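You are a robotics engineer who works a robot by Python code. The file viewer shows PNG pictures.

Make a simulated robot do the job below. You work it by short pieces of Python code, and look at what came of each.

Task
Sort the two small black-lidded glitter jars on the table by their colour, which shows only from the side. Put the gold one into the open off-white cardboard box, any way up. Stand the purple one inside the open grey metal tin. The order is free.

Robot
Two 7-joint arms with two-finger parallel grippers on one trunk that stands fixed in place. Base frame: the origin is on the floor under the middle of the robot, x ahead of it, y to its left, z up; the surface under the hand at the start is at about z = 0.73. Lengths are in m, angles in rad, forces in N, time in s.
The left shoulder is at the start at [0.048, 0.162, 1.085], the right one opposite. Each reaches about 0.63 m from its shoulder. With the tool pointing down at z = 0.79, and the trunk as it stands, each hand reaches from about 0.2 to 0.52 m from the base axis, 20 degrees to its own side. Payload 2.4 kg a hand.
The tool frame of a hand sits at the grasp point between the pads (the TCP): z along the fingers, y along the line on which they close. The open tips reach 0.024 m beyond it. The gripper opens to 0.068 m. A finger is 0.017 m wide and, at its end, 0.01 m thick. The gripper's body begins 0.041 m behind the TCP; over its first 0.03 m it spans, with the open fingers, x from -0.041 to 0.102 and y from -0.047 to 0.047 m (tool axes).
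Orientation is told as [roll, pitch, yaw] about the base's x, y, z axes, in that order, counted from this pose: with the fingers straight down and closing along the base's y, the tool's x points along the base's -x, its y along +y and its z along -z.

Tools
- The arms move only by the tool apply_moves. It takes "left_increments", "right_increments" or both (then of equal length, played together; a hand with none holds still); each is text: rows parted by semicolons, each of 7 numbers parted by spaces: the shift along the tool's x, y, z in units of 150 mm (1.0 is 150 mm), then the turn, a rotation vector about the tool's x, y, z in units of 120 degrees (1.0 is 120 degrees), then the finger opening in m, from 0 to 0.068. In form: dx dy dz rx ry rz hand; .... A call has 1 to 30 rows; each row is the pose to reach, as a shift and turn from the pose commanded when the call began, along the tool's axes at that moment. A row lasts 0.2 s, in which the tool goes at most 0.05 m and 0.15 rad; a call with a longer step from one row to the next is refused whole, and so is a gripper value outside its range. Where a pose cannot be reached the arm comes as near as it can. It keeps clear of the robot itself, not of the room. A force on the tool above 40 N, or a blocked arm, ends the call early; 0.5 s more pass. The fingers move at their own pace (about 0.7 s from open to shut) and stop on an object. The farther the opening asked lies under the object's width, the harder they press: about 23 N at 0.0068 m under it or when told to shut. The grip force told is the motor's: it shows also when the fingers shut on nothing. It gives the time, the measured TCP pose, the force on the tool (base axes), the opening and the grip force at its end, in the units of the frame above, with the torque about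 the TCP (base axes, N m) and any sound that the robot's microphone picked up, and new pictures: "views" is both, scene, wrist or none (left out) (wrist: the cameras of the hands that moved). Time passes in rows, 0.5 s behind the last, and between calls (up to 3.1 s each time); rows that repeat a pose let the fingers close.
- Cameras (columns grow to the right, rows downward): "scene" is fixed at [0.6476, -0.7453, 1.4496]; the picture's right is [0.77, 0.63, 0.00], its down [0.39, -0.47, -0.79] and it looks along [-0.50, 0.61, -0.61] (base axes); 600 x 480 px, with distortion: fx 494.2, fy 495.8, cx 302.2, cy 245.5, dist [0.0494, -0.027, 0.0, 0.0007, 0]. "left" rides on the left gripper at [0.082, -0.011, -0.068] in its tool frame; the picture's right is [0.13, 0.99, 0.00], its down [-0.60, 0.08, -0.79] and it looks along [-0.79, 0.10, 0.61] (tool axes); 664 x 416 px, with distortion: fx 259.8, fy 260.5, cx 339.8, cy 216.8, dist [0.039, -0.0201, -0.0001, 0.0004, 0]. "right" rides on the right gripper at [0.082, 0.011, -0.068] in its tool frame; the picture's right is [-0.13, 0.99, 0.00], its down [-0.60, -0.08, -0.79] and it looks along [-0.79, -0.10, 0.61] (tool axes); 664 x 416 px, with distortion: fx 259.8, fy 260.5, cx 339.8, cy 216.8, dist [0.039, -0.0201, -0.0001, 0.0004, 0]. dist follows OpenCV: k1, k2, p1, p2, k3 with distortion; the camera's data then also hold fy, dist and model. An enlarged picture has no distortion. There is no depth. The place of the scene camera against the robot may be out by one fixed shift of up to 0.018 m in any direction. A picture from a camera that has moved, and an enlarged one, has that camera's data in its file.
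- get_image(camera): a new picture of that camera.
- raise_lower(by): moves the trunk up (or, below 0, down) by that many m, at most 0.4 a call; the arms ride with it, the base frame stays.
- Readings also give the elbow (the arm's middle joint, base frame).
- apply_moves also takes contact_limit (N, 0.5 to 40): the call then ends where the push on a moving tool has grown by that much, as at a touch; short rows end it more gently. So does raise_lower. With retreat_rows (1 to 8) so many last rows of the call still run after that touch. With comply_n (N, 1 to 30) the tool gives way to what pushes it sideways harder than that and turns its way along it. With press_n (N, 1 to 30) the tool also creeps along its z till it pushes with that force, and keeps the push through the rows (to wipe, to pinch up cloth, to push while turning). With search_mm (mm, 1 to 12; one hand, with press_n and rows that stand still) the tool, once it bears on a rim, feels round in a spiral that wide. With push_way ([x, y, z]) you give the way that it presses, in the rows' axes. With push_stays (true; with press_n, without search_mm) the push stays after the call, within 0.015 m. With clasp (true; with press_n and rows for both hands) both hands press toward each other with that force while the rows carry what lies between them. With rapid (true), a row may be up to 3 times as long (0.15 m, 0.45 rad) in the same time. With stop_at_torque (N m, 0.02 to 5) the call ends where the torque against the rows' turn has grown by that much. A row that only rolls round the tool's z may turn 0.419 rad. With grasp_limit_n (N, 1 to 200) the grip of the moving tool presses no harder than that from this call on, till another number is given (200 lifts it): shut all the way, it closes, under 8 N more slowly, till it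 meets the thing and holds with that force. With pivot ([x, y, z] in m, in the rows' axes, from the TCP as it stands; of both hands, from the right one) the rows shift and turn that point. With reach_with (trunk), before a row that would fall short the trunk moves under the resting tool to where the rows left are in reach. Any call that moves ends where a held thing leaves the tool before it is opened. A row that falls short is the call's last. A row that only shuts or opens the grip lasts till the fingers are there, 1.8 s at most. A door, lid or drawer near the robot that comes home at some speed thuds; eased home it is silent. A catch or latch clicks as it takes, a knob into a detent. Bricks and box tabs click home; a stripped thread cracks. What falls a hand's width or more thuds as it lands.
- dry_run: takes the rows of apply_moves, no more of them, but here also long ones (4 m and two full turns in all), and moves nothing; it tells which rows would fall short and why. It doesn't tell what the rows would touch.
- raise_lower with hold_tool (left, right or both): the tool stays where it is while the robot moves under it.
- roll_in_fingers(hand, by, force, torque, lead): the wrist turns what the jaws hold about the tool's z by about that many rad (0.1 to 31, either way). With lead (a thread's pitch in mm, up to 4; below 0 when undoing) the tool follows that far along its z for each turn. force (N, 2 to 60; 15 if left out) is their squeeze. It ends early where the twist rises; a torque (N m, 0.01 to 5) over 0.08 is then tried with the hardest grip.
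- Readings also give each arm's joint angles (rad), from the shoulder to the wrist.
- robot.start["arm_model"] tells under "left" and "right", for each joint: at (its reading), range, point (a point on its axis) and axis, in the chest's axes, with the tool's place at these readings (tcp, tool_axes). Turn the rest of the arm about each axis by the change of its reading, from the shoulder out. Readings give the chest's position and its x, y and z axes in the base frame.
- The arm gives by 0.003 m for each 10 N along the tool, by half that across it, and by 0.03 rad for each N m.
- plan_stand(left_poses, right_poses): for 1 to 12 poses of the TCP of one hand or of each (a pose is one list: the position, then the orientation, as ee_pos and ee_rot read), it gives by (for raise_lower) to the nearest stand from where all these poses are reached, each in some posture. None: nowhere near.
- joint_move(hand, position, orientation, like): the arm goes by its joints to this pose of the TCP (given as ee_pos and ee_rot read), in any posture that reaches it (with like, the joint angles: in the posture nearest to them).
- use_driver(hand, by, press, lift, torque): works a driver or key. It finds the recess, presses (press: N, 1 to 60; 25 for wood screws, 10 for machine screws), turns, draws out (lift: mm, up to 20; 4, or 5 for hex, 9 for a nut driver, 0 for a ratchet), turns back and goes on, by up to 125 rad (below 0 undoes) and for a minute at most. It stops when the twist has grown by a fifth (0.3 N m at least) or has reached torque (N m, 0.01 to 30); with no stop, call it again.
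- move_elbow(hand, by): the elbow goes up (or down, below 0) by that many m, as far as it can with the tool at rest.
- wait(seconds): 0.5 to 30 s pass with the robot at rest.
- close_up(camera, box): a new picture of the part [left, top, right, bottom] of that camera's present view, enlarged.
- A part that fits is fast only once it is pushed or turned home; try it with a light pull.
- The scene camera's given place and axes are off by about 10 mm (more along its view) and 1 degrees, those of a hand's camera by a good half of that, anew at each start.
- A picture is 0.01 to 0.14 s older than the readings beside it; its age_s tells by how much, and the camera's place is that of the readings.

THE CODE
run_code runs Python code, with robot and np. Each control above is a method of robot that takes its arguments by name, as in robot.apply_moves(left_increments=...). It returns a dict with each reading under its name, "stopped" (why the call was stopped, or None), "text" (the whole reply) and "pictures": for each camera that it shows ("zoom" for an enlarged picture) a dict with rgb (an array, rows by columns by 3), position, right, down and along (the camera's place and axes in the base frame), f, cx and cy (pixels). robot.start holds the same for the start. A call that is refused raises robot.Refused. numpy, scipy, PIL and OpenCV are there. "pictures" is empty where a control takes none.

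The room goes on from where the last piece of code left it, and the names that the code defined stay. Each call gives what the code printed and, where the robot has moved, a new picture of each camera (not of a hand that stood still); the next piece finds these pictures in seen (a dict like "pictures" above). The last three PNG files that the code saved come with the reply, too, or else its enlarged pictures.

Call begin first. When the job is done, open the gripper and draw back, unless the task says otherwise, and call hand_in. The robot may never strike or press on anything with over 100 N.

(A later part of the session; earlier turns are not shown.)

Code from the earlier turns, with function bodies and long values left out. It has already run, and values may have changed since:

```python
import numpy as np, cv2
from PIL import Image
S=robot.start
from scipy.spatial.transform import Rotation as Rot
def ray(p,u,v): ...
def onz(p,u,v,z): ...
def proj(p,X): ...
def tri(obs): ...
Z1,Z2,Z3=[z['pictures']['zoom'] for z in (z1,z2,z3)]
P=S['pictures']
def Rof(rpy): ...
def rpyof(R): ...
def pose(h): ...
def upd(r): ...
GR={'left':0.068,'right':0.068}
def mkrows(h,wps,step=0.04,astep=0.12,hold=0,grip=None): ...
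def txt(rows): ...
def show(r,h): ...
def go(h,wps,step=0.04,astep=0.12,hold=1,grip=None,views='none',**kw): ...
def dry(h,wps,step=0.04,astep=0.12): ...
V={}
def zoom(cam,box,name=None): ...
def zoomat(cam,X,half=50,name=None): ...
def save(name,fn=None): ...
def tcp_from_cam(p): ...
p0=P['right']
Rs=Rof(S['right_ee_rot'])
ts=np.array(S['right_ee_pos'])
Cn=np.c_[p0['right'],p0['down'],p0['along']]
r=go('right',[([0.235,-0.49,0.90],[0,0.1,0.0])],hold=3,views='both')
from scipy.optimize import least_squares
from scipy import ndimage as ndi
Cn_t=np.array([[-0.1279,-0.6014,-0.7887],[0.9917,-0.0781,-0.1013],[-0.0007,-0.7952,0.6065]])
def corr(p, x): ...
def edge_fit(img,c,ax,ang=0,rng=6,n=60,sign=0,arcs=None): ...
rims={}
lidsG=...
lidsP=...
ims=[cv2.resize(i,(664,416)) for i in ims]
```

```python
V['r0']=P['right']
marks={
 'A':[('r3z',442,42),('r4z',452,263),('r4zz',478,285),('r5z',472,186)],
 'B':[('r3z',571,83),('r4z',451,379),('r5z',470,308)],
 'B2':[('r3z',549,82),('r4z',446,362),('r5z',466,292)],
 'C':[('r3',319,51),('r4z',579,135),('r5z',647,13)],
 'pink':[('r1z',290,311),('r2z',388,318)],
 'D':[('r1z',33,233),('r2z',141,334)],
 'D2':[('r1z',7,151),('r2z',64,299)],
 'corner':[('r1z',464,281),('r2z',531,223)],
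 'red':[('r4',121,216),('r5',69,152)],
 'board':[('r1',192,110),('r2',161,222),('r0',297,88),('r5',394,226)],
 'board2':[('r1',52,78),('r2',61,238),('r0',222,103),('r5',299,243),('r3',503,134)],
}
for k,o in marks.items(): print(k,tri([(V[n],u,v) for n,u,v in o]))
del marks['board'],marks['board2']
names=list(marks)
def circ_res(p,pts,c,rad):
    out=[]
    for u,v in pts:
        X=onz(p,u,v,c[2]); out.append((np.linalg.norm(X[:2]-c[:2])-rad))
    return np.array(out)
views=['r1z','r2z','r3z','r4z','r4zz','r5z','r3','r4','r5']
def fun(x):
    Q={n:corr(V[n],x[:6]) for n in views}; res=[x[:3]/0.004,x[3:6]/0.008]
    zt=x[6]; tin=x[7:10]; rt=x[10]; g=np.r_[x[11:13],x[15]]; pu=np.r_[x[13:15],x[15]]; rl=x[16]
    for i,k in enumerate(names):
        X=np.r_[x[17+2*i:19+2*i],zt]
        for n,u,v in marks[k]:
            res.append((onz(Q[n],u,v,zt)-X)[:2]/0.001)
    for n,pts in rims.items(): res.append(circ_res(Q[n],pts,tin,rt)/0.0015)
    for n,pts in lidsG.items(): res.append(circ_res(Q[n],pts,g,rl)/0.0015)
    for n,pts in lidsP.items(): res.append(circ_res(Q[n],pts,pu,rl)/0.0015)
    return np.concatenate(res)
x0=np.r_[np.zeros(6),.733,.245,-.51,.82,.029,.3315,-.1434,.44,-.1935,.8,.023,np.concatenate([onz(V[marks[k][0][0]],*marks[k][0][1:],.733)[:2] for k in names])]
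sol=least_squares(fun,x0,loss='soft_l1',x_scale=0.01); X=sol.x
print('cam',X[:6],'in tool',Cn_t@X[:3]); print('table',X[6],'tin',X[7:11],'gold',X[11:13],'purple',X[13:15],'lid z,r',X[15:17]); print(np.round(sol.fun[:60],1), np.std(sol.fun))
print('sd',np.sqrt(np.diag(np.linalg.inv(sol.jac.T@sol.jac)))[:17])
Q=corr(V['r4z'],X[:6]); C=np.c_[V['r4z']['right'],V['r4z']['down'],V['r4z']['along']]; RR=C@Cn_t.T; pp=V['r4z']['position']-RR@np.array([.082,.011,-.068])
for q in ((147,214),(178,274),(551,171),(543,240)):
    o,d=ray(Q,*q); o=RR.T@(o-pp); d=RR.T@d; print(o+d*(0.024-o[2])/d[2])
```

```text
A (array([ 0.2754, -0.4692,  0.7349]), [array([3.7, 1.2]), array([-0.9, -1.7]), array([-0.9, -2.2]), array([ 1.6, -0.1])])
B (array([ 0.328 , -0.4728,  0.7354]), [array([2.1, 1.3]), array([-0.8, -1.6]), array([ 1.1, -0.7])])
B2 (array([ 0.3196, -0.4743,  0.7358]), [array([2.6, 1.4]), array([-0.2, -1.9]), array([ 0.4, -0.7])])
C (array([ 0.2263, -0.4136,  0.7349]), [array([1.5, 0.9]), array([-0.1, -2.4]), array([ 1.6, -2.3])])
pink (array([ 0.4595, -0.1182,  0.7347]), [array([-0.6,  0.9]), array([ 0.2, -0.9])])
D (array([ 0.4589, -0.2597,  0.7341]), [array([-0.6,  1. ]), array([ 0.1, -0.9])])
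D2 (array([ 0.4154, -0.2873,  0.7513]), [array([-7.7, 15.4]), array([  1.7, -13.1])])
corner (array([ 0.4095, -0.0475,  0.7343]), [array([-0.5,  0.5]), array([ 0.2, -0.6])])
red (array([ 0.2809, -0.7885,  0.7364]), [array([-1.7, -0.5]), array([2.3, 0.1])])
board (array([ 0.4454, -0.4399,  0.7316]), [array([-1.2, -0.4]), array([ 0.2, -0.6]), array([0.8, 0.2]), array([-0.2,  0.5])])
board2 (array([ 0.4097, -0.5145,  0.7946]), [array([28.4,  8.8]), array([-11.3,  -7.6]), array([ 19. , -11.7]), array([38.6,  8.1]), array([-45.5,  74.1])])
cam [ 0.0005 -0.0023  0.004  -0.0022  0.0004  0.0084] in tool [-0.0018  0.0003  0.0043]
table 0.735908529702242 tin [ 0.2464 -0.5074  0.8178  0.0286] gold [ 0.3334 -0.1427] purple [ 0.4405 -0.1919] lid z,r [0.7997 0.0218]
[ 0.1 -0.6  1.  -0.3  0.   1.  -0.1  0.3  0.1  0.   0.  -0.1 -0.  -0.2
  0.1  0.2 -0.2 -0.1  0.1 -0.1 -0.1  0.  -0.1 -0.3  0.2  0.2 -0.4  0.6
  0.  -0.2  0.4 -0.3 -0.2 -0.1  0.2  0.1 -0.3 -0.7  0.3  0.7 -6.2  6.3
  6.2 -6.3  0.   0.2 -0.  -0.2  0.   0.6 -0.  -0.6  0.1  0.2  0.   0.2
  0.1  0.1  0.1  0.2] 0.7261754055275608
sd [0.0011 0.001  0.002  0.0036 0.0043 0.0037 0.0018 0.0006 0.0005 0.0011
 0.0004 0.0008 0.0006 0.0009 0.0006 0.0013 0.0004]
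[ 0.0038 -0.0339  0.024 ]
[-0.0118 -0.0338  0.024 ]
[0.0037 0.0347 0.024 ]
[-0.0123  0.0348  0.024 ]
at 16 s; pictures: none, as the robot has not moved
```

```python
marks.pop('D2',None); names=list(marks)
tipuv=((147,214),(178,274),(551,171),(543,240)); tipxy=((.0083,-.034),(-.0083,-.034),(.0083,.034),(-.0083,.034))
def toolframe(p):
    C=np.c_[p['right'],p['down'],p['along']]; RR=C@Cn_t.T; return p['position']-RR@np.array([.082,.011,-.068]),RR
def fun2(x):
    r=fun(x[:-1]); Q=corr(V['r4z'],x[:6]); pp,RR=toolframe(V['r4z']); out=[]
    for q,w in zip(tipuv,tipxy):
        o,d=ray(Q,*q); o=RR.T@(o-pp); d=RR.T@d; out.append(((o+d*(x[-1]-o[2])/d[2])[:2]-w)/0.0006)
    return np.r_[r,np.concatenate(out),(x[-1]-0.024)/0.0015]
x0=np.r_[X[:17],np.concatenate([onz(V[marks[k][0][0]],*marks[k][0][1:],.735)[:2] for k in names])]
for f,xx in ((fun,x0),(fun2,np.r_[x0,.024])):
    sol=least_squares(f,xx,loss='soft_l1',x_scale=0.01); X2=sol.x
    print('cam',X2[:6],'in tool',Cn_t@X2[:3]); print('table',X2[6],'tin',X2[7:11],'gold',X2[11:13],'purple',X2[13:15],'lid z,r',X2[15:17],'tipz',X2[-1],'cost',sol.cost,np.round(sol.fun[-9:],1))
CAL=X2[:6].copy()
def cq(n): return corr(V[n] if isinstance(n,str) else n,CAL)
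M={k:np.r_[X2[17+2*i:19+2*i],X2[6]] for i,k in enumerate(names)}
sobs=[(Z2,(287,278),M['A']),(Z2,(360,348),M['B']),(Z2,(345,340),M['B2']),(Z2,(299,153),M['C']),(Z1,(474,305),M['pink']),(Z1,(331,474),M['D']),(Z1,(453,188),M['corner']),
      (Z2,(161,196),X2[7:10]),(Z1,(388,287),np.r_[X2[13:16]]),(Z1,(260,138),np.r_[X2[11:13],X2[15]])]
def fs(x): return np.r_[np.concatenate([proj(corr(p,x),Xw)-uv for p,uv,Xw in sobs])/1.5,x[:3]/0.015,x[3:]/0.02]
ss=least_squares(fs,np.zeros(6),x_scale=.01); SC=ss.x; print(SC,np.round(ss.fun,1))
Z3c=corr(Z3,SC)
print('top corners')
print(tri([(Z3c,134,163),(cq('r2'),615,6),(cq('r1'),602,172)]))
print(tri([(Z3c,319,251),(cq('r2'),528,243),(cq('r1'),485,243),(cq('r0'),599,70)]))
print(tri([(Z3c,443,131),(cq('r1'),575,263)]))
for z in (.855,.865): print(z,[onz(Z3c,*uv,z) for uv in [(134,163),(319,251),(443,131),(267,63)]])
print([onz(Z3c,*uv,X2[6]) for uv in [(119,313),(286,404),(405,284)]])
```

```text
cam [ 0.0008 -0.0025  0.0019 -0.0021 -0.0017  0.0083] in tool [-0.0002  0.0008  0.0031]
table 0.7341583482562932 tin [ 0.2459 -0.5076  0.8171  0.0289] gold [ 0.3328 -0.1425] purple [ 0.4407 -0.1922] lid z,r [0.7992 0.022 ] tipz -0.7866249062195589 cost 9.48852681335775 [0.1 0.1 0.  0.1 0.1 0.  0.  0.1 0.2]
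cam [-0.0004 -0.0039  0.0007 -0.0065  0.0017  0.0073] in tool [ 0.0019 -0.0002  0.0035]
table 0.7336550432653031 tin [ 0.2454 -0.5083  0.816   0.0292] gold [ 0.3318 -0.143 ] purple [ 0.4404 -0.1924] lid z,r [0.7998 0.022 ] tipz 0.022072407187889186 cost 12.729945178376397 [-1.   0.1  0.7  0.4 -0.9  0.2  0.2  0.5 -1.3]
[ 0.0058  0.0029 -0.0125 -0.0229 -0.0124 -0.0005] [-0.4  0.  -0.8 -0.7 -0.6 -0.7 -0.5  0.4 -0.9 -0.5  1.  -1.5  0.2  1.4
  0.8  1.5  0.8  0.2  0.5  0.   0.4  0.2 -0.8 -1.1 -0.6 -0. ]
top corners
(array([ 0.2723, -0.0443,  0.8681]), [array([-0.9,  1.9]), array([1.3, 0.3]), array([0.9, 0.6])])
(array([ 0.408 , -0.046 ,  0.8657]), [array([-0.6,  1.7]), array([0.6, 2.1]), array([-0.5,  0. ]), array([ 1.4, -1.5])])
(array([0.4108, 0.1322, 0.861 ]), [array([-0. ,  0.2]), array([0., 0.])])
0.855 [array([ 0.2631, -0.0264,  0.855 ]), array([ 0.403 , -0.0315,  0.855 ]), array([0.4083, 0.1412, 0.855 ]), array([0.2714, 0.1416, 0.855 ])]
0.865 [array([ 0.2697, -0.0385,  0.865 ]), array([ 0.4073, -0.0435,  0.865 ]), array([0.4125, 0.1264, 0.865 ]), array([0.2778, 0.1267, 0.865 ])]
[array([ 0.2731, -0.0404,  0.7337]), array([ 0.4092, -0.0456,  0.7337]), array([0.4174, 0.1196, 0.7337])]
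at 16 s; pictures: none, as the robot has not moved
```

```python
GOLD=np.array([0.3322,-0.1428]); PUR=np.array([0.4405,-0.1923]); TIN=np.array([0.2456,-0.508])
Y=1.535
def dryl(h,wps): return dry(h,wps,step=0.08,astep=0.3)
dryl('right',[([0.235,-0.47,0.95],[0,0,0]),([0.33,-0.25,0.95],[0,0,0.7]),([*GOLD,0.92],[0,0,Y]),([*GOLD,0.805],None),([*GOLD,0.97],None),([0.342,0.068,0.97],None),([0.342,0.068,0.805],None)])
print(robot.plan_stand(right_poses=[[*GOLD,0.805,0,0,Y],[0.342,0.068,0.97,0,0,Y],[0.342,0.068,0.805,0,0,Y]])['text'])
print(robot.plan_stand(right_poses=[[*PUR,0.805,0,0,0],[*TIN,0.93,0,0,0],[*TIN,0.83,0,0,0]])['text'])
```

```text
18 every row is in reach
by: 0.0
by: -0.1
at 16 s; pictures: scene
```

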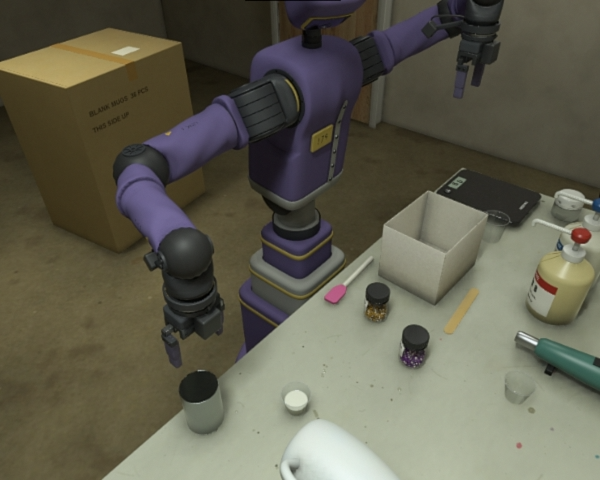

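```python
r=go('right',[([0.235,-0.47,0.95],[0,0,0]),([0.33,-0.25,0.95],[0,0,0.7]),([*GOLD,0.92],[0,0,Y])],hold=2)
r=go('right',[([*GOLD,0.85],[0,0,Y])],step=0.02,hold=3,views='both')
V['r6']=r['pictures']['right']
zoomat('right',[*GOLD,0.80],90,'r6z'); 
def overlay(nm,circs,fn=None,cal=None):
    im=V[nm]['rgb'].copy(); Q=corr(V[nm],CAL if cal is None else cal)
    for c,rad in circs:
        for t in np.linspace(0,2*np.pi,48,endpoint=False):
            u,v=proj(Q,np.array(c)+[rad*np.cos(t),rad*np.sin(t),0]); cv2.circle(im,(int(round(u)),int(round(v))),1,(255,0,0),-1)
    Image.fromarray(im).save((fn or nm)+'_ov.png')
overlay('r6z',[([*GOLD,0.7995],0.022)])
```

```text
t 19.9 stopped None right pos [0.3351, -0.1435, 0.9195] rot [-0.002, -0.001, 1.53] F [0.4, 0.3, 0.1] T [-0.05, 0.01, -0.01] open 0.068 gf 0.0 q [2.032, 0.866, -1.969, 2.059, 1.703, -1.353, -0.393] elbow [0.2131, -0.328, 1.1318]
t 21.4 stopped None right pos [0.33, -0.1432, 0.8503] rot [-0.003, 0.002, 1.541] F [0.2, 0.9, -0.4] T [-0.02, -0.01, -0.02] open 0.068 gf 0.1 q [1.876, 0.829, -2.08, 2.04, 1.515, -1.182, -0.349] elbow [0.2252, -0.3208, 1.1036]
at 21 s; pictures: scene, right, r6z_ov.png
```

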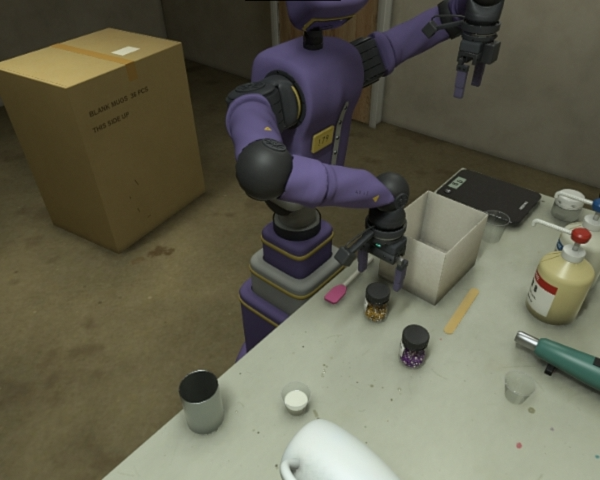

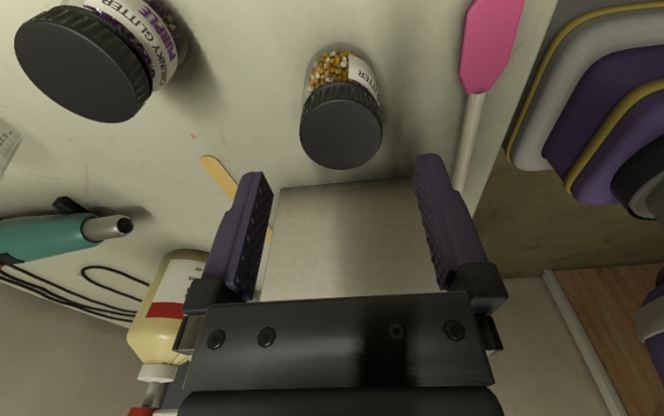

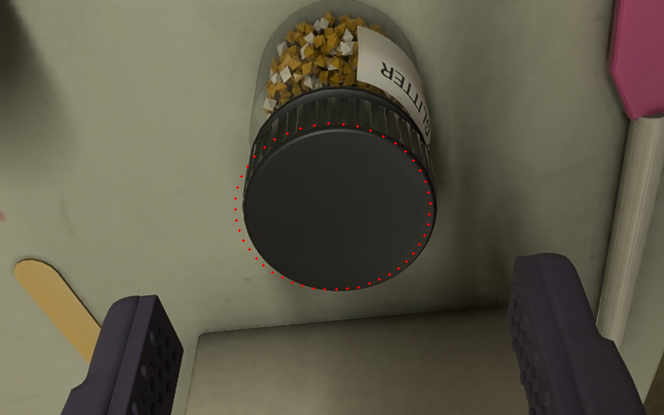

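```python
lidsG['r6z']=edge_fit(V['r6z']['rgb'],(340,208),(97,83),0,rng=4,sign=1,arcs=[(10,170)])
views.append('r6z')
marks['pink'].append(('r6',193,136)); views.append('r6')
sol=least_squares(fun2,X2,loss='soft_l1',x_scale=0.01); X2=sol.x
def rep(): print('cam',X2[:6],'in tool',Cn_t@X2[:3]); print('table',X2[6],'tin',X2[7:11],'gold',X2[11:13],'purple',X2[13:15],'lid z,r',X2[15:17],'tipz',X2[-1],'cost',sol.cost,np.round(sol.fun[-9:],1))
rep(); CAL=X2[:6].copy()
GOLD=X2[11:13].copy()
r=go('right',[([*GOLD,0.825],[0,0,Y])],step=0.015,hold=2)
r=go('right',[([*GOLD,0.806],[0,0,Y])],step=0.01,hold=2,contact_limit=6,views='both')
V['r7']=r['pictures']['right']
zoomat('right',[*GOLD,0.80],110,'r7z'); overlay('r7z',[([*GOLD,X2[15]],0.022)])
zoom('scene',[330,240,430,330],'s7'); save('s7')
```

```text
cam [-0.0007 -0.004  -0.0004 -0.006   0.0022  0.0066] in tool [ 0.0028 -0.0003  0.003 ]
table 0.7326670431373109 tin [ 0.2451 -0.5085  0.8153  0.0294] gold [ 0.331 -0.143] purple [ 0.4402 -0.1925] lid z,r [0.7994 0.0222] tipz 0.02238395314863304 cost 16.401829430383447 [-0.5 -0.7  0.9 -0.4 -0.4  0.4  0.5  0.7 -1.1]
t 22.5 stopped None right pos [0.3321, -0.1434, 0.8248] rot [0.001, -0.001, 1.533] F [0.1, 0.3, 0.3] T [0.0, -0.01, 0.02] open 0.068 gf 0.0 q [1.799, 0.806, -2.101, 1.997, 1.449, -1.129, -0.332] elbow [0.2285, -0.3196, 1.0899]
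t 23.8 stopped None right pos [0.3311, -0.1433, 0.8062] rot [0.002, -0.001, 1.53] F [1.1, 1.0, -0.1] T [0.03, -0.02, 0.0] open 0.068 gf 0.2 q [1.745, 0.785, -2.115, 1.965, 1.401, -1.091, -0.318] elbow [0.2334, -0.3152, 1.0807]
at 24 s; pictures: scene, right, r7z_ov.png, s7.png
```

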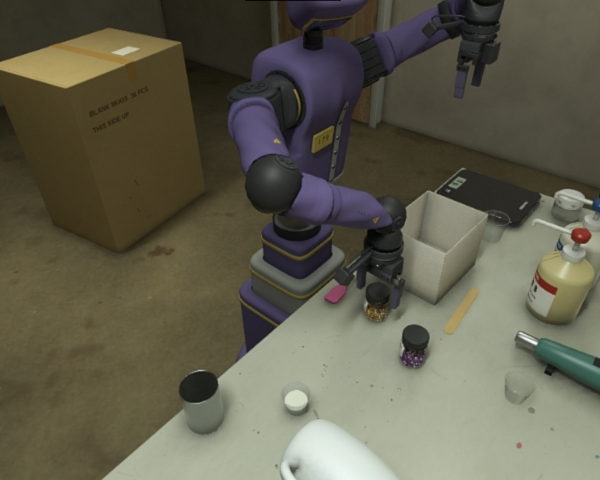

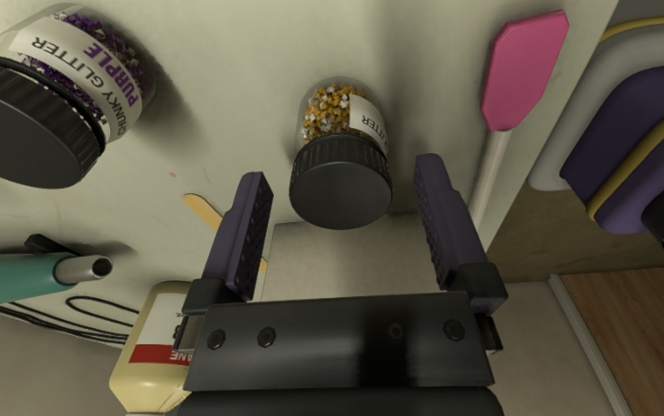

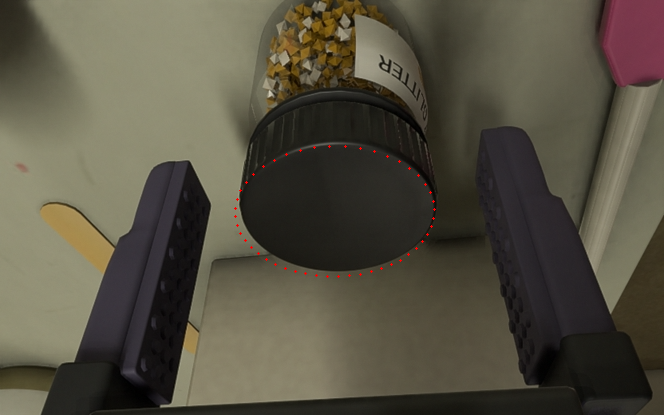

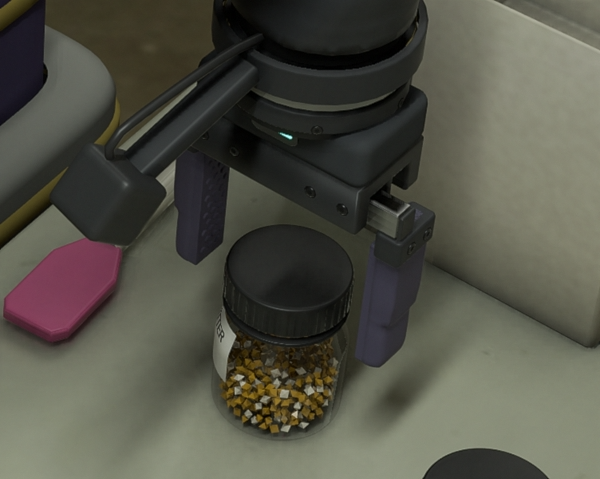

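```python
def stay(h,g,n=3,views='none',**kw):
    GR[h]=g
    a={h+'_increments':txt([[0,0,0,0,0,0,g]]*n)}
    if views!='none': a['views']=views
    r=upd(robot.apply_moves(**a,**kw)); show(r,h); return r
w0=upd(robot.wait(seconds=1.5)); show(w0,'right')
r=stay('right',0.0,4,grasp_limit_n=15)
zoomat('right',[*GOLD,0.80],110,'r8z'); save('r8z')
r=go('right',[([*GOLD,0.85],[0,0,Y])],step=0.012,hold=3,views='both')
w1=upd(robot.wait(seconds=1.5)); show(w1,'right')
zoom('scene',[330,225,430,330],'s8'); save('s8')
```

```text
t 25.3 stopped None right pos [0.3312, -0.1433, 0.8064] rot [0.003, 0.0, 1.53] F [1.0, -0.9, -0.3] T [-0.01, -0.01, 0.0] open 0.068 gf 0.1 q [1.745, 0.785, -2.115, 1.967, 1.401, -1.091, -0.318] elbow [0.2334, -0.3152, 1.0807]
t 27.3 stopped None right pos [0.3308, -0.1433, 0.8068] rot [0.003, 0.0, 1.53] F [0.4, -0.2, 1.4] T [-0.04, -0.01, 0.03] open 0.0441 gf 13.8 q [1.745, 0.785, -2.114, 1.967, 1.401, -1.093, -0.318] elbow [0.2334, -0.3152, 1.0807]
t 28.8 stopped None right pos [0.3315, -0.1417, 0.8493] rot [0.004, 0.0, 1.541] F [-0.1, -0.2, 0.3] T [0.02, -0.01, -0.02] open 0.0441 gf 13.2 q [1.885, 0.817, -2.103, 2.035, 1.52, -1.166, -0.347] elbow [0.2266, -0.3207, 1.1051]
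t 30.3 stopped None right pos [0.3315, -0.1417, 0.8493] rot [0.004, 0.0, 1.541] F [0.3, 0.2, 0.5] T [-0.01, -0.01, 0.02] open 0.0441 gf 13.8 q [1.885, 0.817, -2.103, 2.035, 1.52, -1.164, -0.347] elbow [0.2266, -0.3207, 1.1051]
at 30 s; pictures: scene, right, r8z.png, s8.png
```

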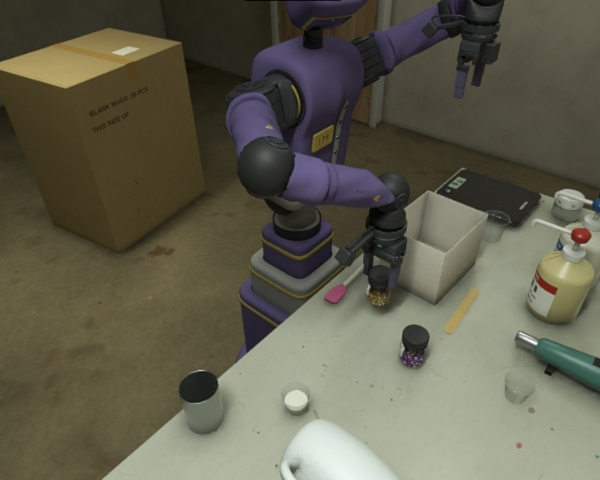

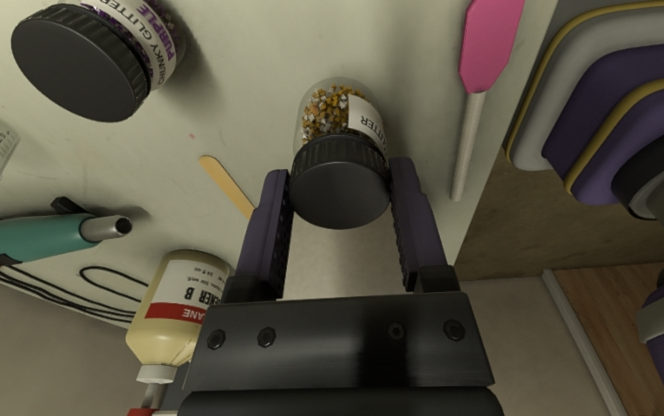

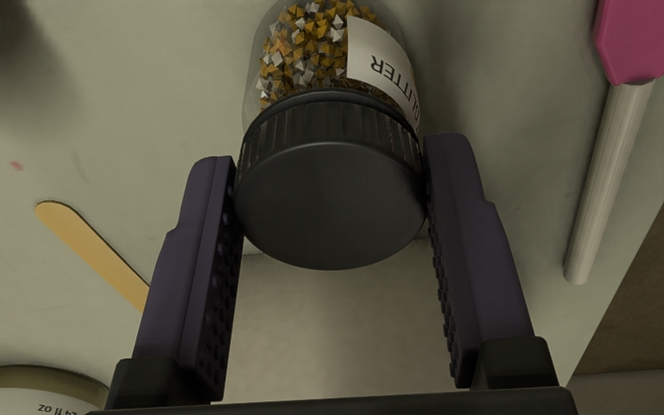

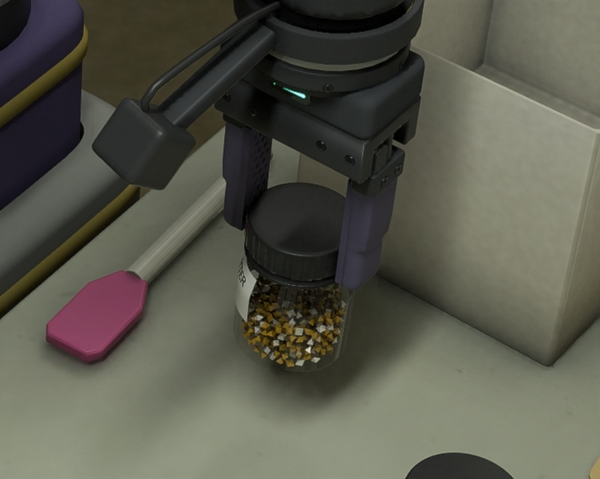

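```python
r=go('right',[([*GOLD,0.98],[0,0,Y]),([0.342,0.068,0.98],[0,0,Y])],step=0.025,hold=3,views='both')
V['r9']=r['pictures']['right']
BOX=np.array([[0.2723,-0.0443,0.866],[0.408,-0.046,0.866],[0.4125,0.1264,0.865],[0.2778,0.1267,0.865]])
im=V['r9']['rgb'].copy()
for i in range(4):
    for t in np.linspace(0,1,20):
        u,v=proj(cq('r9'),BOX[i]*(1-t)+BOX[(i+1)%4]*t); cv2.circle(im,(int(u),int(v)),1,(255,0,0),-1)
Image.fromarray(im).save('r9ov.png')
```

```text
t 34.3 stopped None right pos [0.3401, 0.0678, 0.9799] rot [-0.003, 0.001, 1.531] F [-0.1, 0.2, -1.1] T [-0.04, -0.04, -0.02] open 0.0441 gf 13.3 q [2.091, 0.04, -1.785, 1.508, 1.984, -1.408, -0.14] elbow [0.2702, -0.1453, 1.173]
at 34 s; pictures: scene, right, r9ov.png
```

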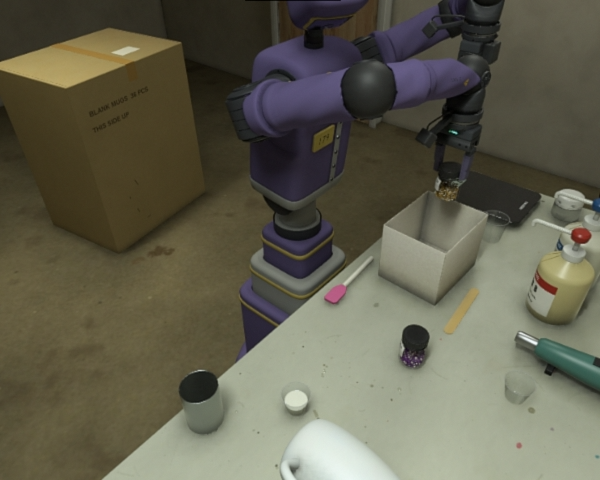

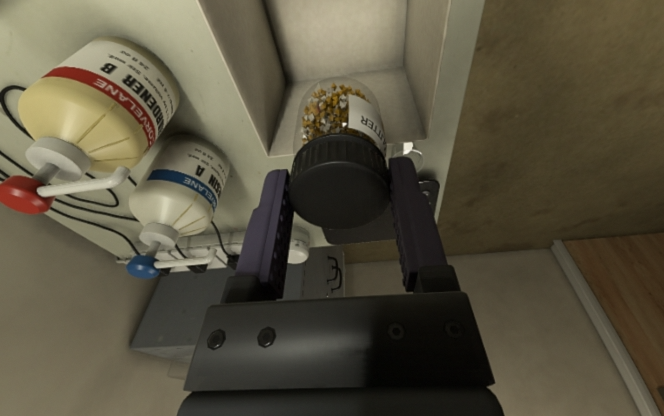

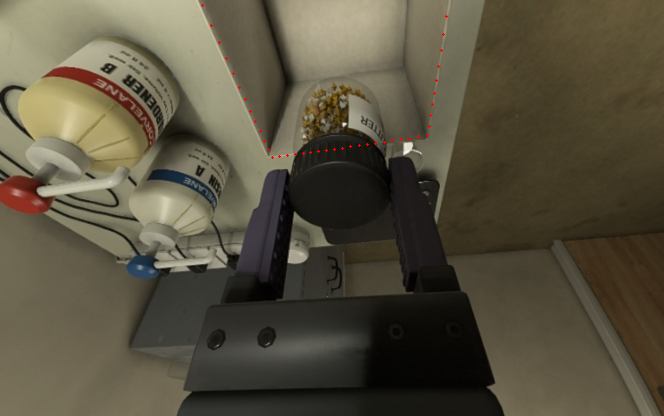

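```python
BP=np.array([0.343,0.070])
r=go('right',[([*BP,0.90],[0,0,Y])],step=0.02,hold=2)
r=go('right',[([*BP,0.83],[0,0,Y])],step=0.01,hold=2,contact_limit=5,views='both')
zoom('scene',[370,150,520,310],'s10'); save('s10')
```

```text
t 35.5 stopped None right pos [0.3442, 0.0695, 0.8983] rot [-0.003, 0.001, 1.531] F [-0.2, -0.2, -0.4] T [-0.01, -0.02, 0.01] open 0.0441 gf 13.8 q [1.911, 0.002, -1.923, 1.508, 1.824, -1.239, -0.105] elbow [0.2846, -0.1407, 1.1342]
t 38.8 stopped None right pos [0.342, 0.0688, 0.8327] rot [-0.002, -0.002, 1.54] F [-0.6, -0.1, -0.3] T [0.01, -0.02, 0.01] open 0.0441 gf 13.3 q [1.747, -0.044, -2.014, 1.438, 1.695, -1.136, -0.098] elbow [0.2844, -0.1286, 1.0888]
at 39 s; pictures: scene, right, s10.png
```

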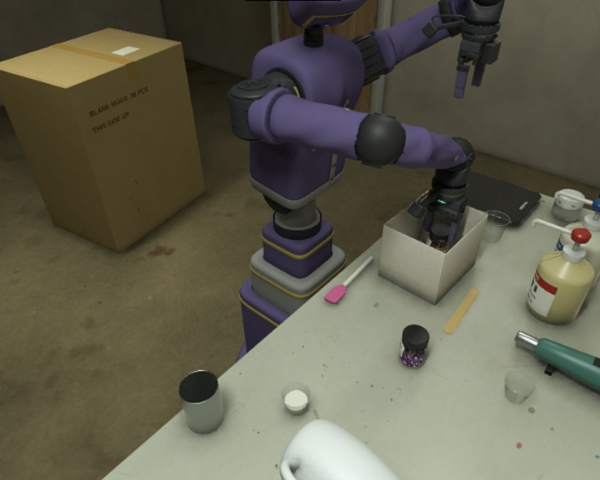

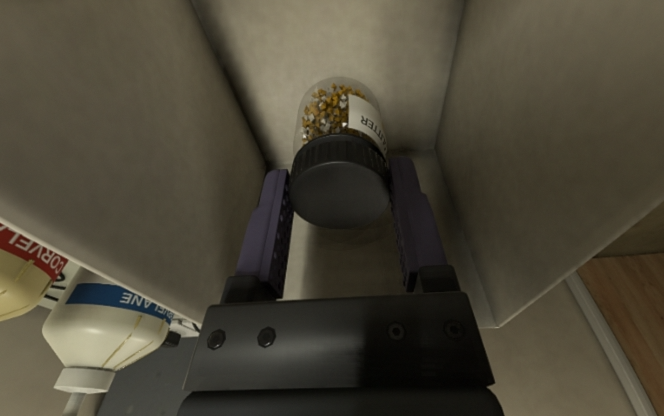

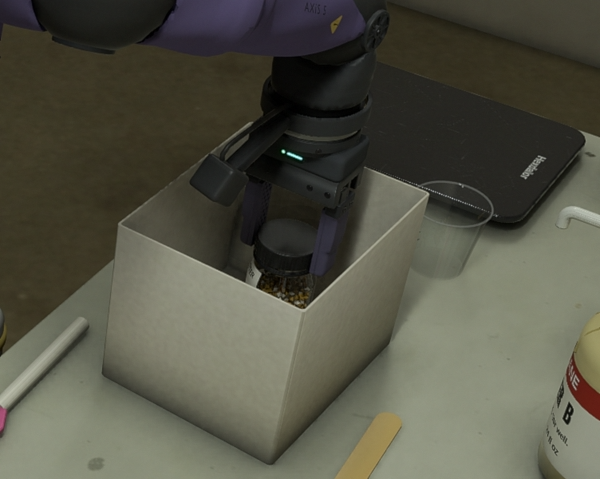

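```python
r=go('right',[([*BP,0.815],[0,0,Y])],step=0.005,hold=1,contact_limit=4)
r=go('right',[([*BP,0.802],[0,0,Y])],step=0.0015,hold=2,contact_limit=2.5,views='both')
print(r['text'])
```

```text
t 40.0 stopped None right pos [0.3444, 0.0729, 0.8138] rot [0.0, 0.001, 1.53] F [0.0, -0.3, -0.4] T [-0.02, 0.0, 0.01] open 0.0441 gf 13.6 q [1.693, -0.065, -2.035, 1.388, 1.667, -1.112, -0.101] elbow [0.2858, -0.1222, 1.0765]
t 41.5 stopped stopped in row 5 (right hand): the force on the tool changed by as much as was asked; the commanded pose now lies on the row's line, as far along as the tool got right pos [0.3443, 0.0716, 0.8106] rot [0.002, 0.001, 1.53] F [0.2, 0.2, -0.5] T [0.01, -0.01, 0.01] open 0.0441 gf 13.3 q [1.703, -0.075, -2.065, 1.386, 1.686, -1.087, -0.103] elbow [0.2852, -0.1212, 1.0759]
time: 41.5
left_ee_pos: [0.2793, 0.224, 1.0805]
left_ee_rot: [0.001, 0.003, 0.001]
left_contact_force: [-0.5, -0.1, 0.6]
left_torque: [0.02, -0.06, 0.01]
left_opening: 0.0681
left_grasp_force: 0.0
left_joint angles: [2.26, 1.18, -1.515, 2.051, 2.063, -1.974, 0.979]
left_elbow: [0.145, 0.3735, 1.1504]
right_ee_pos: [0.3443, 0.0716, 0.8106]
right_ee_rot: [0.002, 0.001, 1.53]
right_contact_force: [0.2, 0.2, -0.5]
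right_torque: [0.01, -0.01, 0.01]
right_opening: 0.0441
right_grasp_force: 13.3
right_joint angles: [1.703, -0.075, -2.065, 1.386, 1.686, -1.087, -0.103]
right_elbow: [0.2852, -0.1212, 1.0759]
right joints allow a turn about the tool's z of: [3.142, -2.793]
trunk travel left (down, up): [-0.301, 0.549]
chest position: [0.033, 0.0025, 1.0882]
chest axes: [[0.993, -0.0002, -0.1184], [0.0, 1.0, -0.0021], [0.1184, 0.002, 0.993]]
stopped in row 5 (right hand): the force on the tool changed by as much as was asked; the commanded pose now lies on the row's line, as far along as the tool got
at 42 s; pictures: scene, right
```

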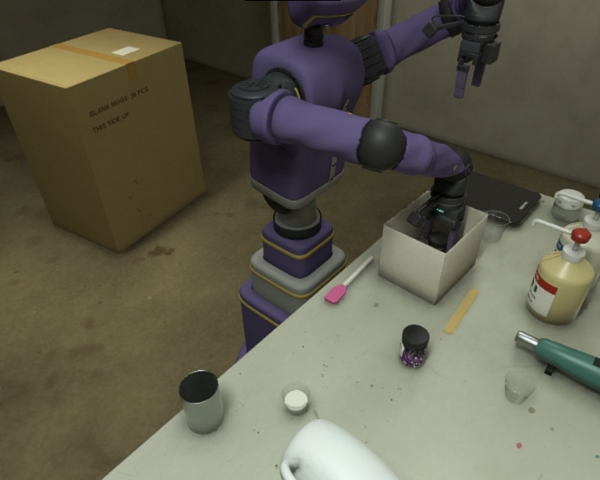

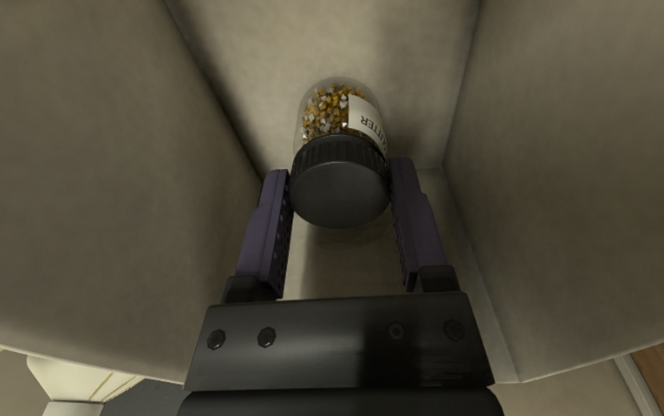

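```python
p,_=pose('right')
r=go('right',[([p[0],p[1],p[2]-0.001],None)],hold=1)
r=stay('right',0.060,4,views='wrist')
V['r11']=r['pictures']['right']; save('r11')
p,_=pose('right')
r=go('right',[([p[0],p[1],0.86],None)],step=0.01,hold=0,contact_limit=6)
r=go('right',[([*BP,0.96],[0,0,Y])],step=0.025,hold=2,views='both')
```

```text
t 42.1 stopped None right pos [0.3439, 0.0712, 0.8094] rot [0.002, 0.001, 1.53] F [-0.8, 0.6, 0.7] T [0.03, 0.04, -0.01] open 0.0441 gf 13.3 q [1.702, -0.072, -2.063, 1.386, 1.686, -1.086, -0.105] elbow [0.2836, -0.122, 1.0804]
t 43.3 stopped None right pos [0.3438, 0.0713, 0.8097] rot [0.003, 0.001, 1.534] F [0.7, 0.6, 0.3] T [0.02, 0.01, 0.0] open 0.0602 gf 0.0 q [1.7, -0.073, -2.065, 1.384, 1.686, -1.087, -0.112] elbow [0.2844, -0.1219, 1.0765]
t 45.7 stopped None right pos [0.342, 0.0723, 0.8599] rot [0.003, 0.001, 1.534] F [0.4, 0.5, -0.2] T [0.03, -0.05, -0.02] open 0.0602 gf 0.0 q [1.813, -0.028, -1.969, 1.471, 1.751, -1.187, -0.096] elbow [0.2879, -0.1304, 1.1076]
t 47.1 stopped None right pos [0.3431, 0.0676, 0.9602] rot [0.003, 0.001, 1.536] F [-0.3, -0.2, 0.4] T [0.03, -0.04, -0.05] open 0.0602 gf 0.0 q [2.016, 0.031, -1.798, 1.496, 1.923, -1.391, -0.143] elbow [0.2791, -0.1423, 1.16]
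at 47 s; pictures: scene, right, r11.png
```

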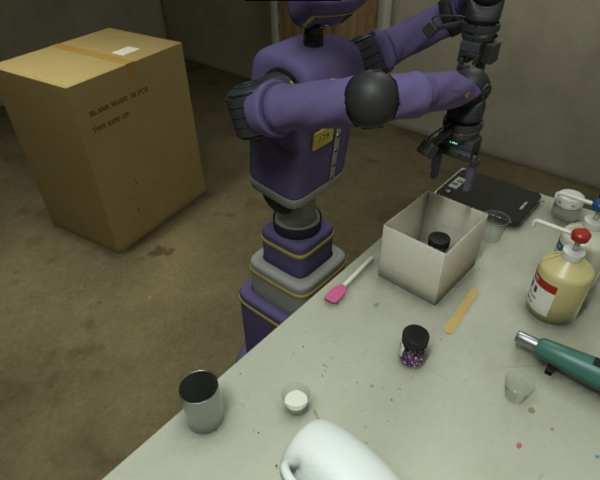

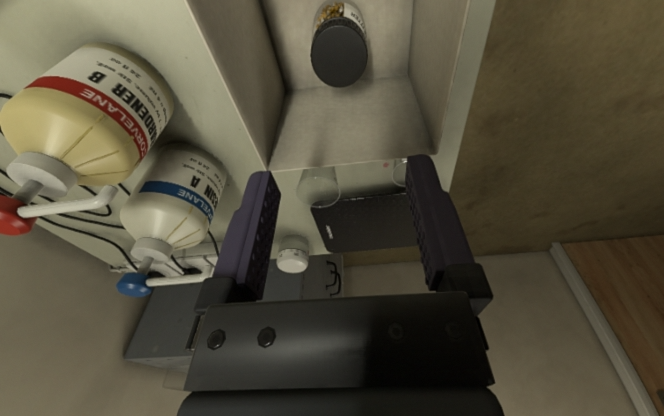

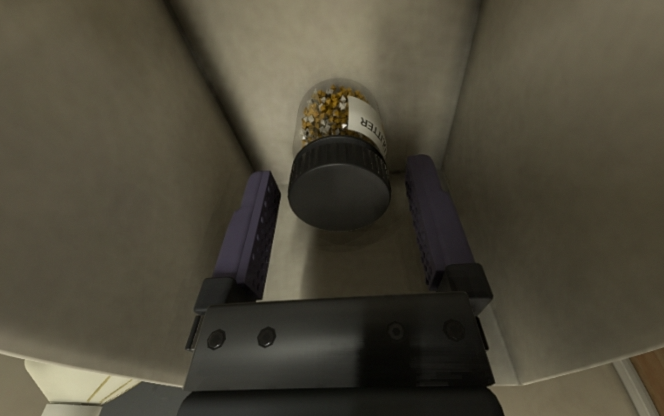

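```python
TIN=X2[7:9].copy(); PUR=X2[13:15].copy()
for yaw in (0.6,0.0,-0.5):
    dryl('right',[([0.38,-0.1,0.96],[0,0,0.9]),([*PUR,0.92],[0,0,yaw]),([*PUR,0.81],None),([*PUR,0.93],None),([0.28,-0.38,0.93],None),([*TIN,0.93],None),([*TIN,0.83],None)])
```

```text
17 every row is in reach
18 every row is in reach
20 every row is in reach
at 47 s; pictures: scene
```

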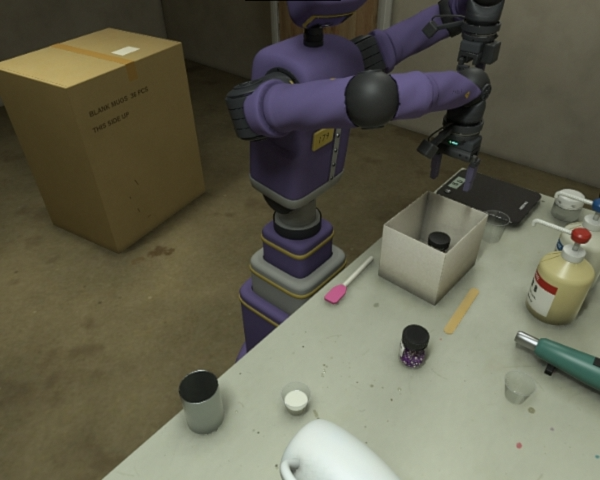

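```python
Y2=0.6
r=go('right',[([0.38,-0.1,0.96],[0,0,0.9]),([*PUR,0.92],[0,0,Y2])],step=0.03,hold=2,grip=0.068)
r=go('right',[([*PUR,0.85],[0,0,Y2])],step=0.02,hold=3,views='both')
V['r12']=r['pictures']['right']
zoomat('right',[*PUR,0.79],90,'r12z'); overlay('r12z',[([*PUR,X2[15]],X2[16])])
```

```text
t 49.7 stopped None right pos [0.4434, -0.19, 0.921] rot [-0.001, 0.0, 0.602] F [-0.3, 0.1, 0.4] T [0.02, -0.04, 0.05] open 0.0682 gf 0.1 q [1.972, 0.672, -2.047, 1.365, 1.854, -1.333, 0.002] elbow [0.2468, -0.2931, 1.1353]
t 51.2 stopped None right pos [0.4392, -0.1941, 0.8484] rot [-0.004, -0.002, 0.606] F [-0.2, 0.2, -0.6] T [0.03, -0.01, 0.0] open 0.0682 gf 0.1 q [1.85, 0.646, -2.149, 1.342, 1.82, -1.138, 0.0] elbow [0.2528, -0.2891, 1.105]
at 51 s; pictures: scene, right, r12z_ov.png
```

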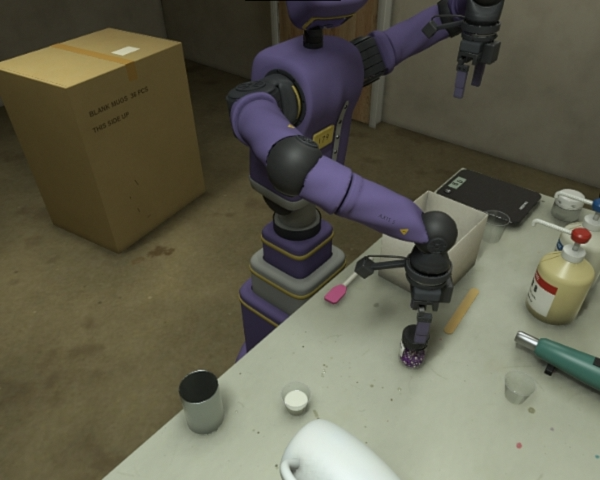

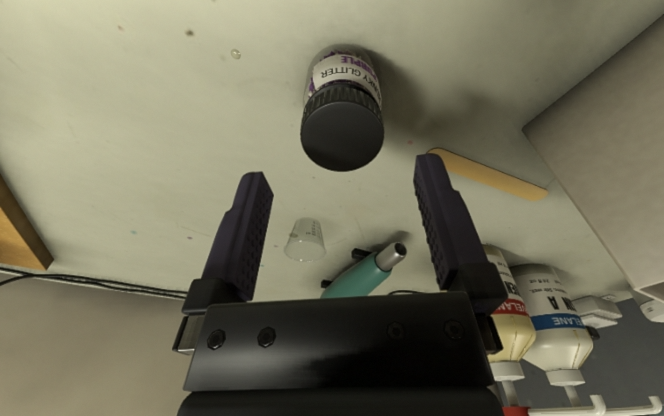

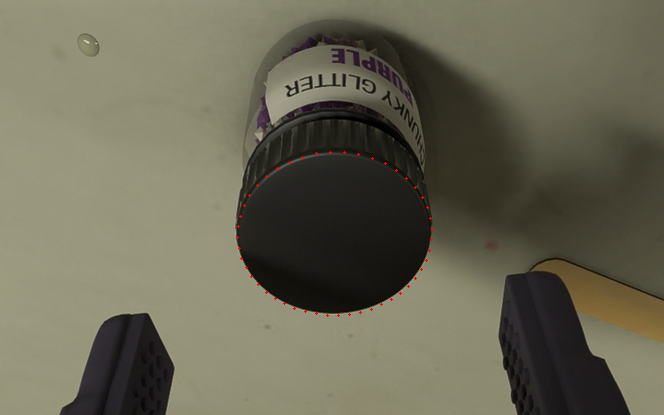

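```python
def settle(h,p,rpy,tol=0.0008,n=3,**kw):
    for i in range(n):
        pp,RR=pose(h)
        if np.linalg.norm(pp-p)<tol and np.linalg.norm(Rot.from_matrix(RR.T@Rof(rpy)).as_rotvec())<0.006: break
        go(h,[(p,rpy)],step=0.005,hold=2,**kw)
r=go('right',[([*PUR,0.83],[0,0,Y2])],step=0.008,hold=2)
r=go('right',[([*PUR,0.816],[0,0,Y2])],step=0.004,hold=2,contact_limit=5)
settle('right',np.r_[PUR,0.816],[0,0,Y2])
zoomat('right',[*PUR,0.80],100,'r13z'); overlay('r13z',[([*PUR,X2[15]],X2[16])])
zoom('scene',[375,295,455,375],'s13'); save('s13')
```

```text
t 52.5 stopped None right pos [0.4417, -0.1932, 0.8309] rot [0.006, -0.001, 0.598] F [-0.7, 0.6, 0.3] T [-0.01, 0.0, 0.01] open 0.0682 gf 0.0 q [1.791, 0.625, -2.142, 1.295, 1.815, -1.107, -0.009] elbow [0.253, -0.284, 1.0917]
t 53.9 stopped None right pos [0.4386, -0.1921, 0.8171] rot [0.0, 0.001, 0.598] F [-1.0, 0.0, 0.3] T [-0.01, 0.0, -0.04] open 0.0682 gf 0.0 q [1.756, 0.616, -2.149, 1.293, 1.789, -1.072, 0.009] elbow [0.2591, -0.2839, 1.0829]
t 54.6 stopped None right pos [0.4395, -0.1908, 0.8146] rot [0.0, 0.001, 0.598] F [0.2, -1.1, -0.2] T [0.02, 0.02, 0.0] open 0.0682 gf 0.1 q [1.747, 0.607, -2.145, 1.276, 1.792, -1.072, 0.0] elbow [0.2574, -0.2799, 1.0832]
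t 55.3 stopped None right pos [0.4396, -0.1928, 0.8177] rot [0.0, 0.0, 0.598] F [-0.6, 0.3, -0.7] T [-0.01, 0.01, -0.01] open 0.0682 gf 0.1 q [1.751, 0.614, -2.143, 1.278, 1.792, -1.075, -0.003] elbow [0.2573, -0.2819, 1.0828]
t 56.0 stopped None right pos [0.4418, -0.1933, 0.8143] rot [0.0, 0.0, 0.598] F [-0.3, 0.2, 0.6] T [0.0, -0.02, 0.0] open 0.0682 gf 0.0 q [1.745, 0.609, -2.142, 1.267, 1.794, -1.073, -0.007] elbow [0.2577, -0.2815, 1.0819]
at 56 s; pictures: scene, right, r13z_ov.png, s13.png
```

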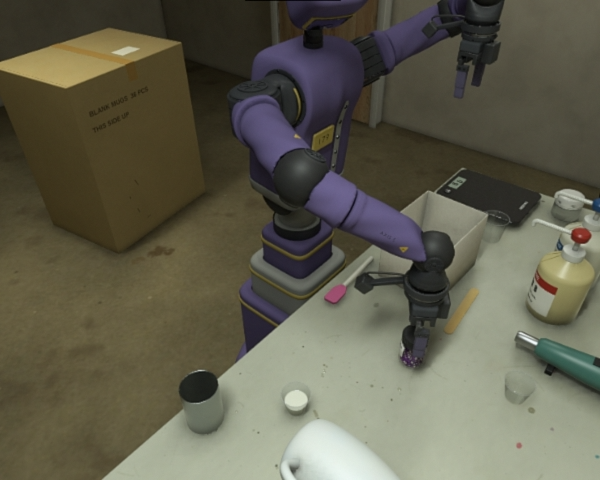

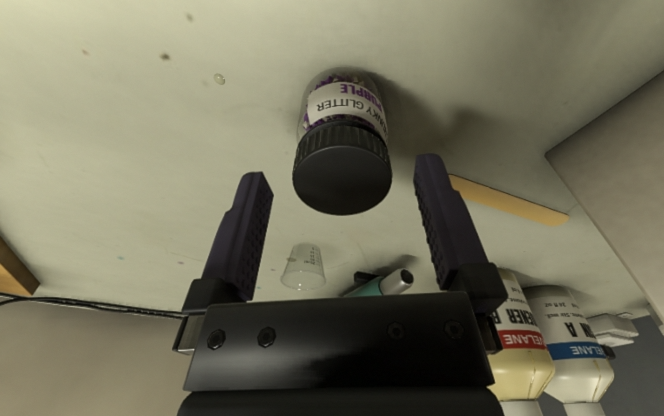

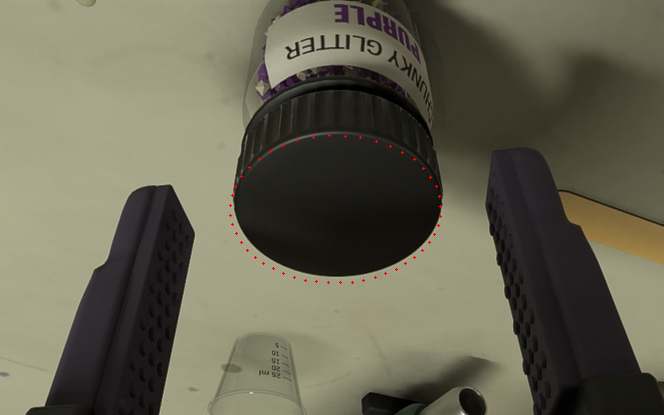

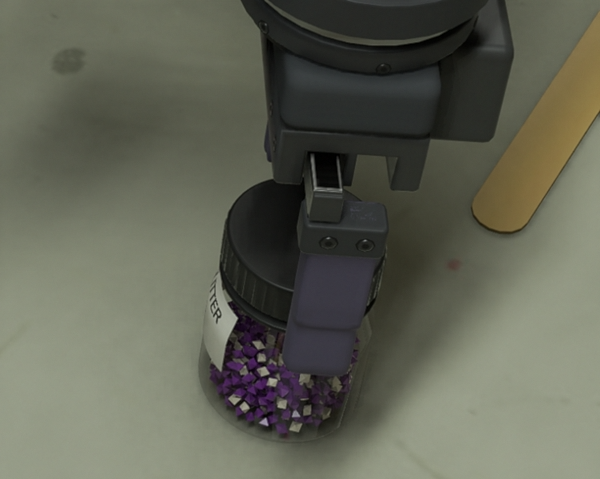

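```python
CMD={'p':np.r_[0.4405,-0.1927,0.8155],'R':Rof([0,0,Y2])}
pose_meas=pose
def gc(p,rpy,step=0.02,astep=0.1,hold=2,grip=None,views='none',gain=0.25,via=(),**kw):
    global pose
    pose=lambda h:(CMD['p'].copy(),CMD['R'].copy())
    try: r=go('right',list(via)+[(p,rpy)],step=step,astep=astep,hold=hold,grip=grip,views=views,**kw)
    finally: pose=pose_meas
    pm,Rm=pose('right')
    if r['stopped']: CMD['p']=pm; CMD['R']=Rof(rpy)
    else:
        CMD['p']=np.array(p)+gain*(pm-np.array(p)); Rt=Rof(rpy)
        CMD['R']=Rt@Rot.from_rotvec(gain*Rot.from_matrix(Rt.T@Rm).as_rotvec()).as_matrix()
    print('  cmd est',CMD['p'],rpyof(CMD['R'])); return r
r=stay('right',0.0,4,grasp_limit_n=15)
zoom('right',[190,50,500,250],'r14z'); save('r14z')
r=gc([*PUR,0.835],[0,0,Y2],step=0.005,hold=3,views='both')
zoom('right',[190,50,500,250],'r15z'); save('r15z')
zoom('scene',[375,290,455,370],'s15'); save('s15')
```

```text
t 58.0 stopped None right pos [0.4417, -0.1931, 0.8146] rot [0.001, -0.002, 0.597] F [1.9, -0.3, 2.2] T [-0.01, -0.08, 0.0] open 0.0444 gf 13.4 q [1.744, 0.613, -2.138, 1.269, 1.794, -1.073, -0.01] elbow [0.2589, -0.2817, 1.0831]
t 59.5 stopped None right pos [0.4414, -0.1939, 0.8336] rot [0.003, 0.0, 0.597] F [0.0, 0.1, -0.4] T [0.0, 0.0, 0.03] open 0.0444 gf 13.1 q [1.789, 0.632, -2.121, 1.299, 1.799, -1.122, -0.005] elbow [0.2539, -0.2848, 1.0917]
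  cmd est [ 0.4405 -0.1928  0.8347] [ 0.0007 -0.      0.5993]
at 60 s; pictures: scene, right, r14z.png, r15z.png, s15.png
```

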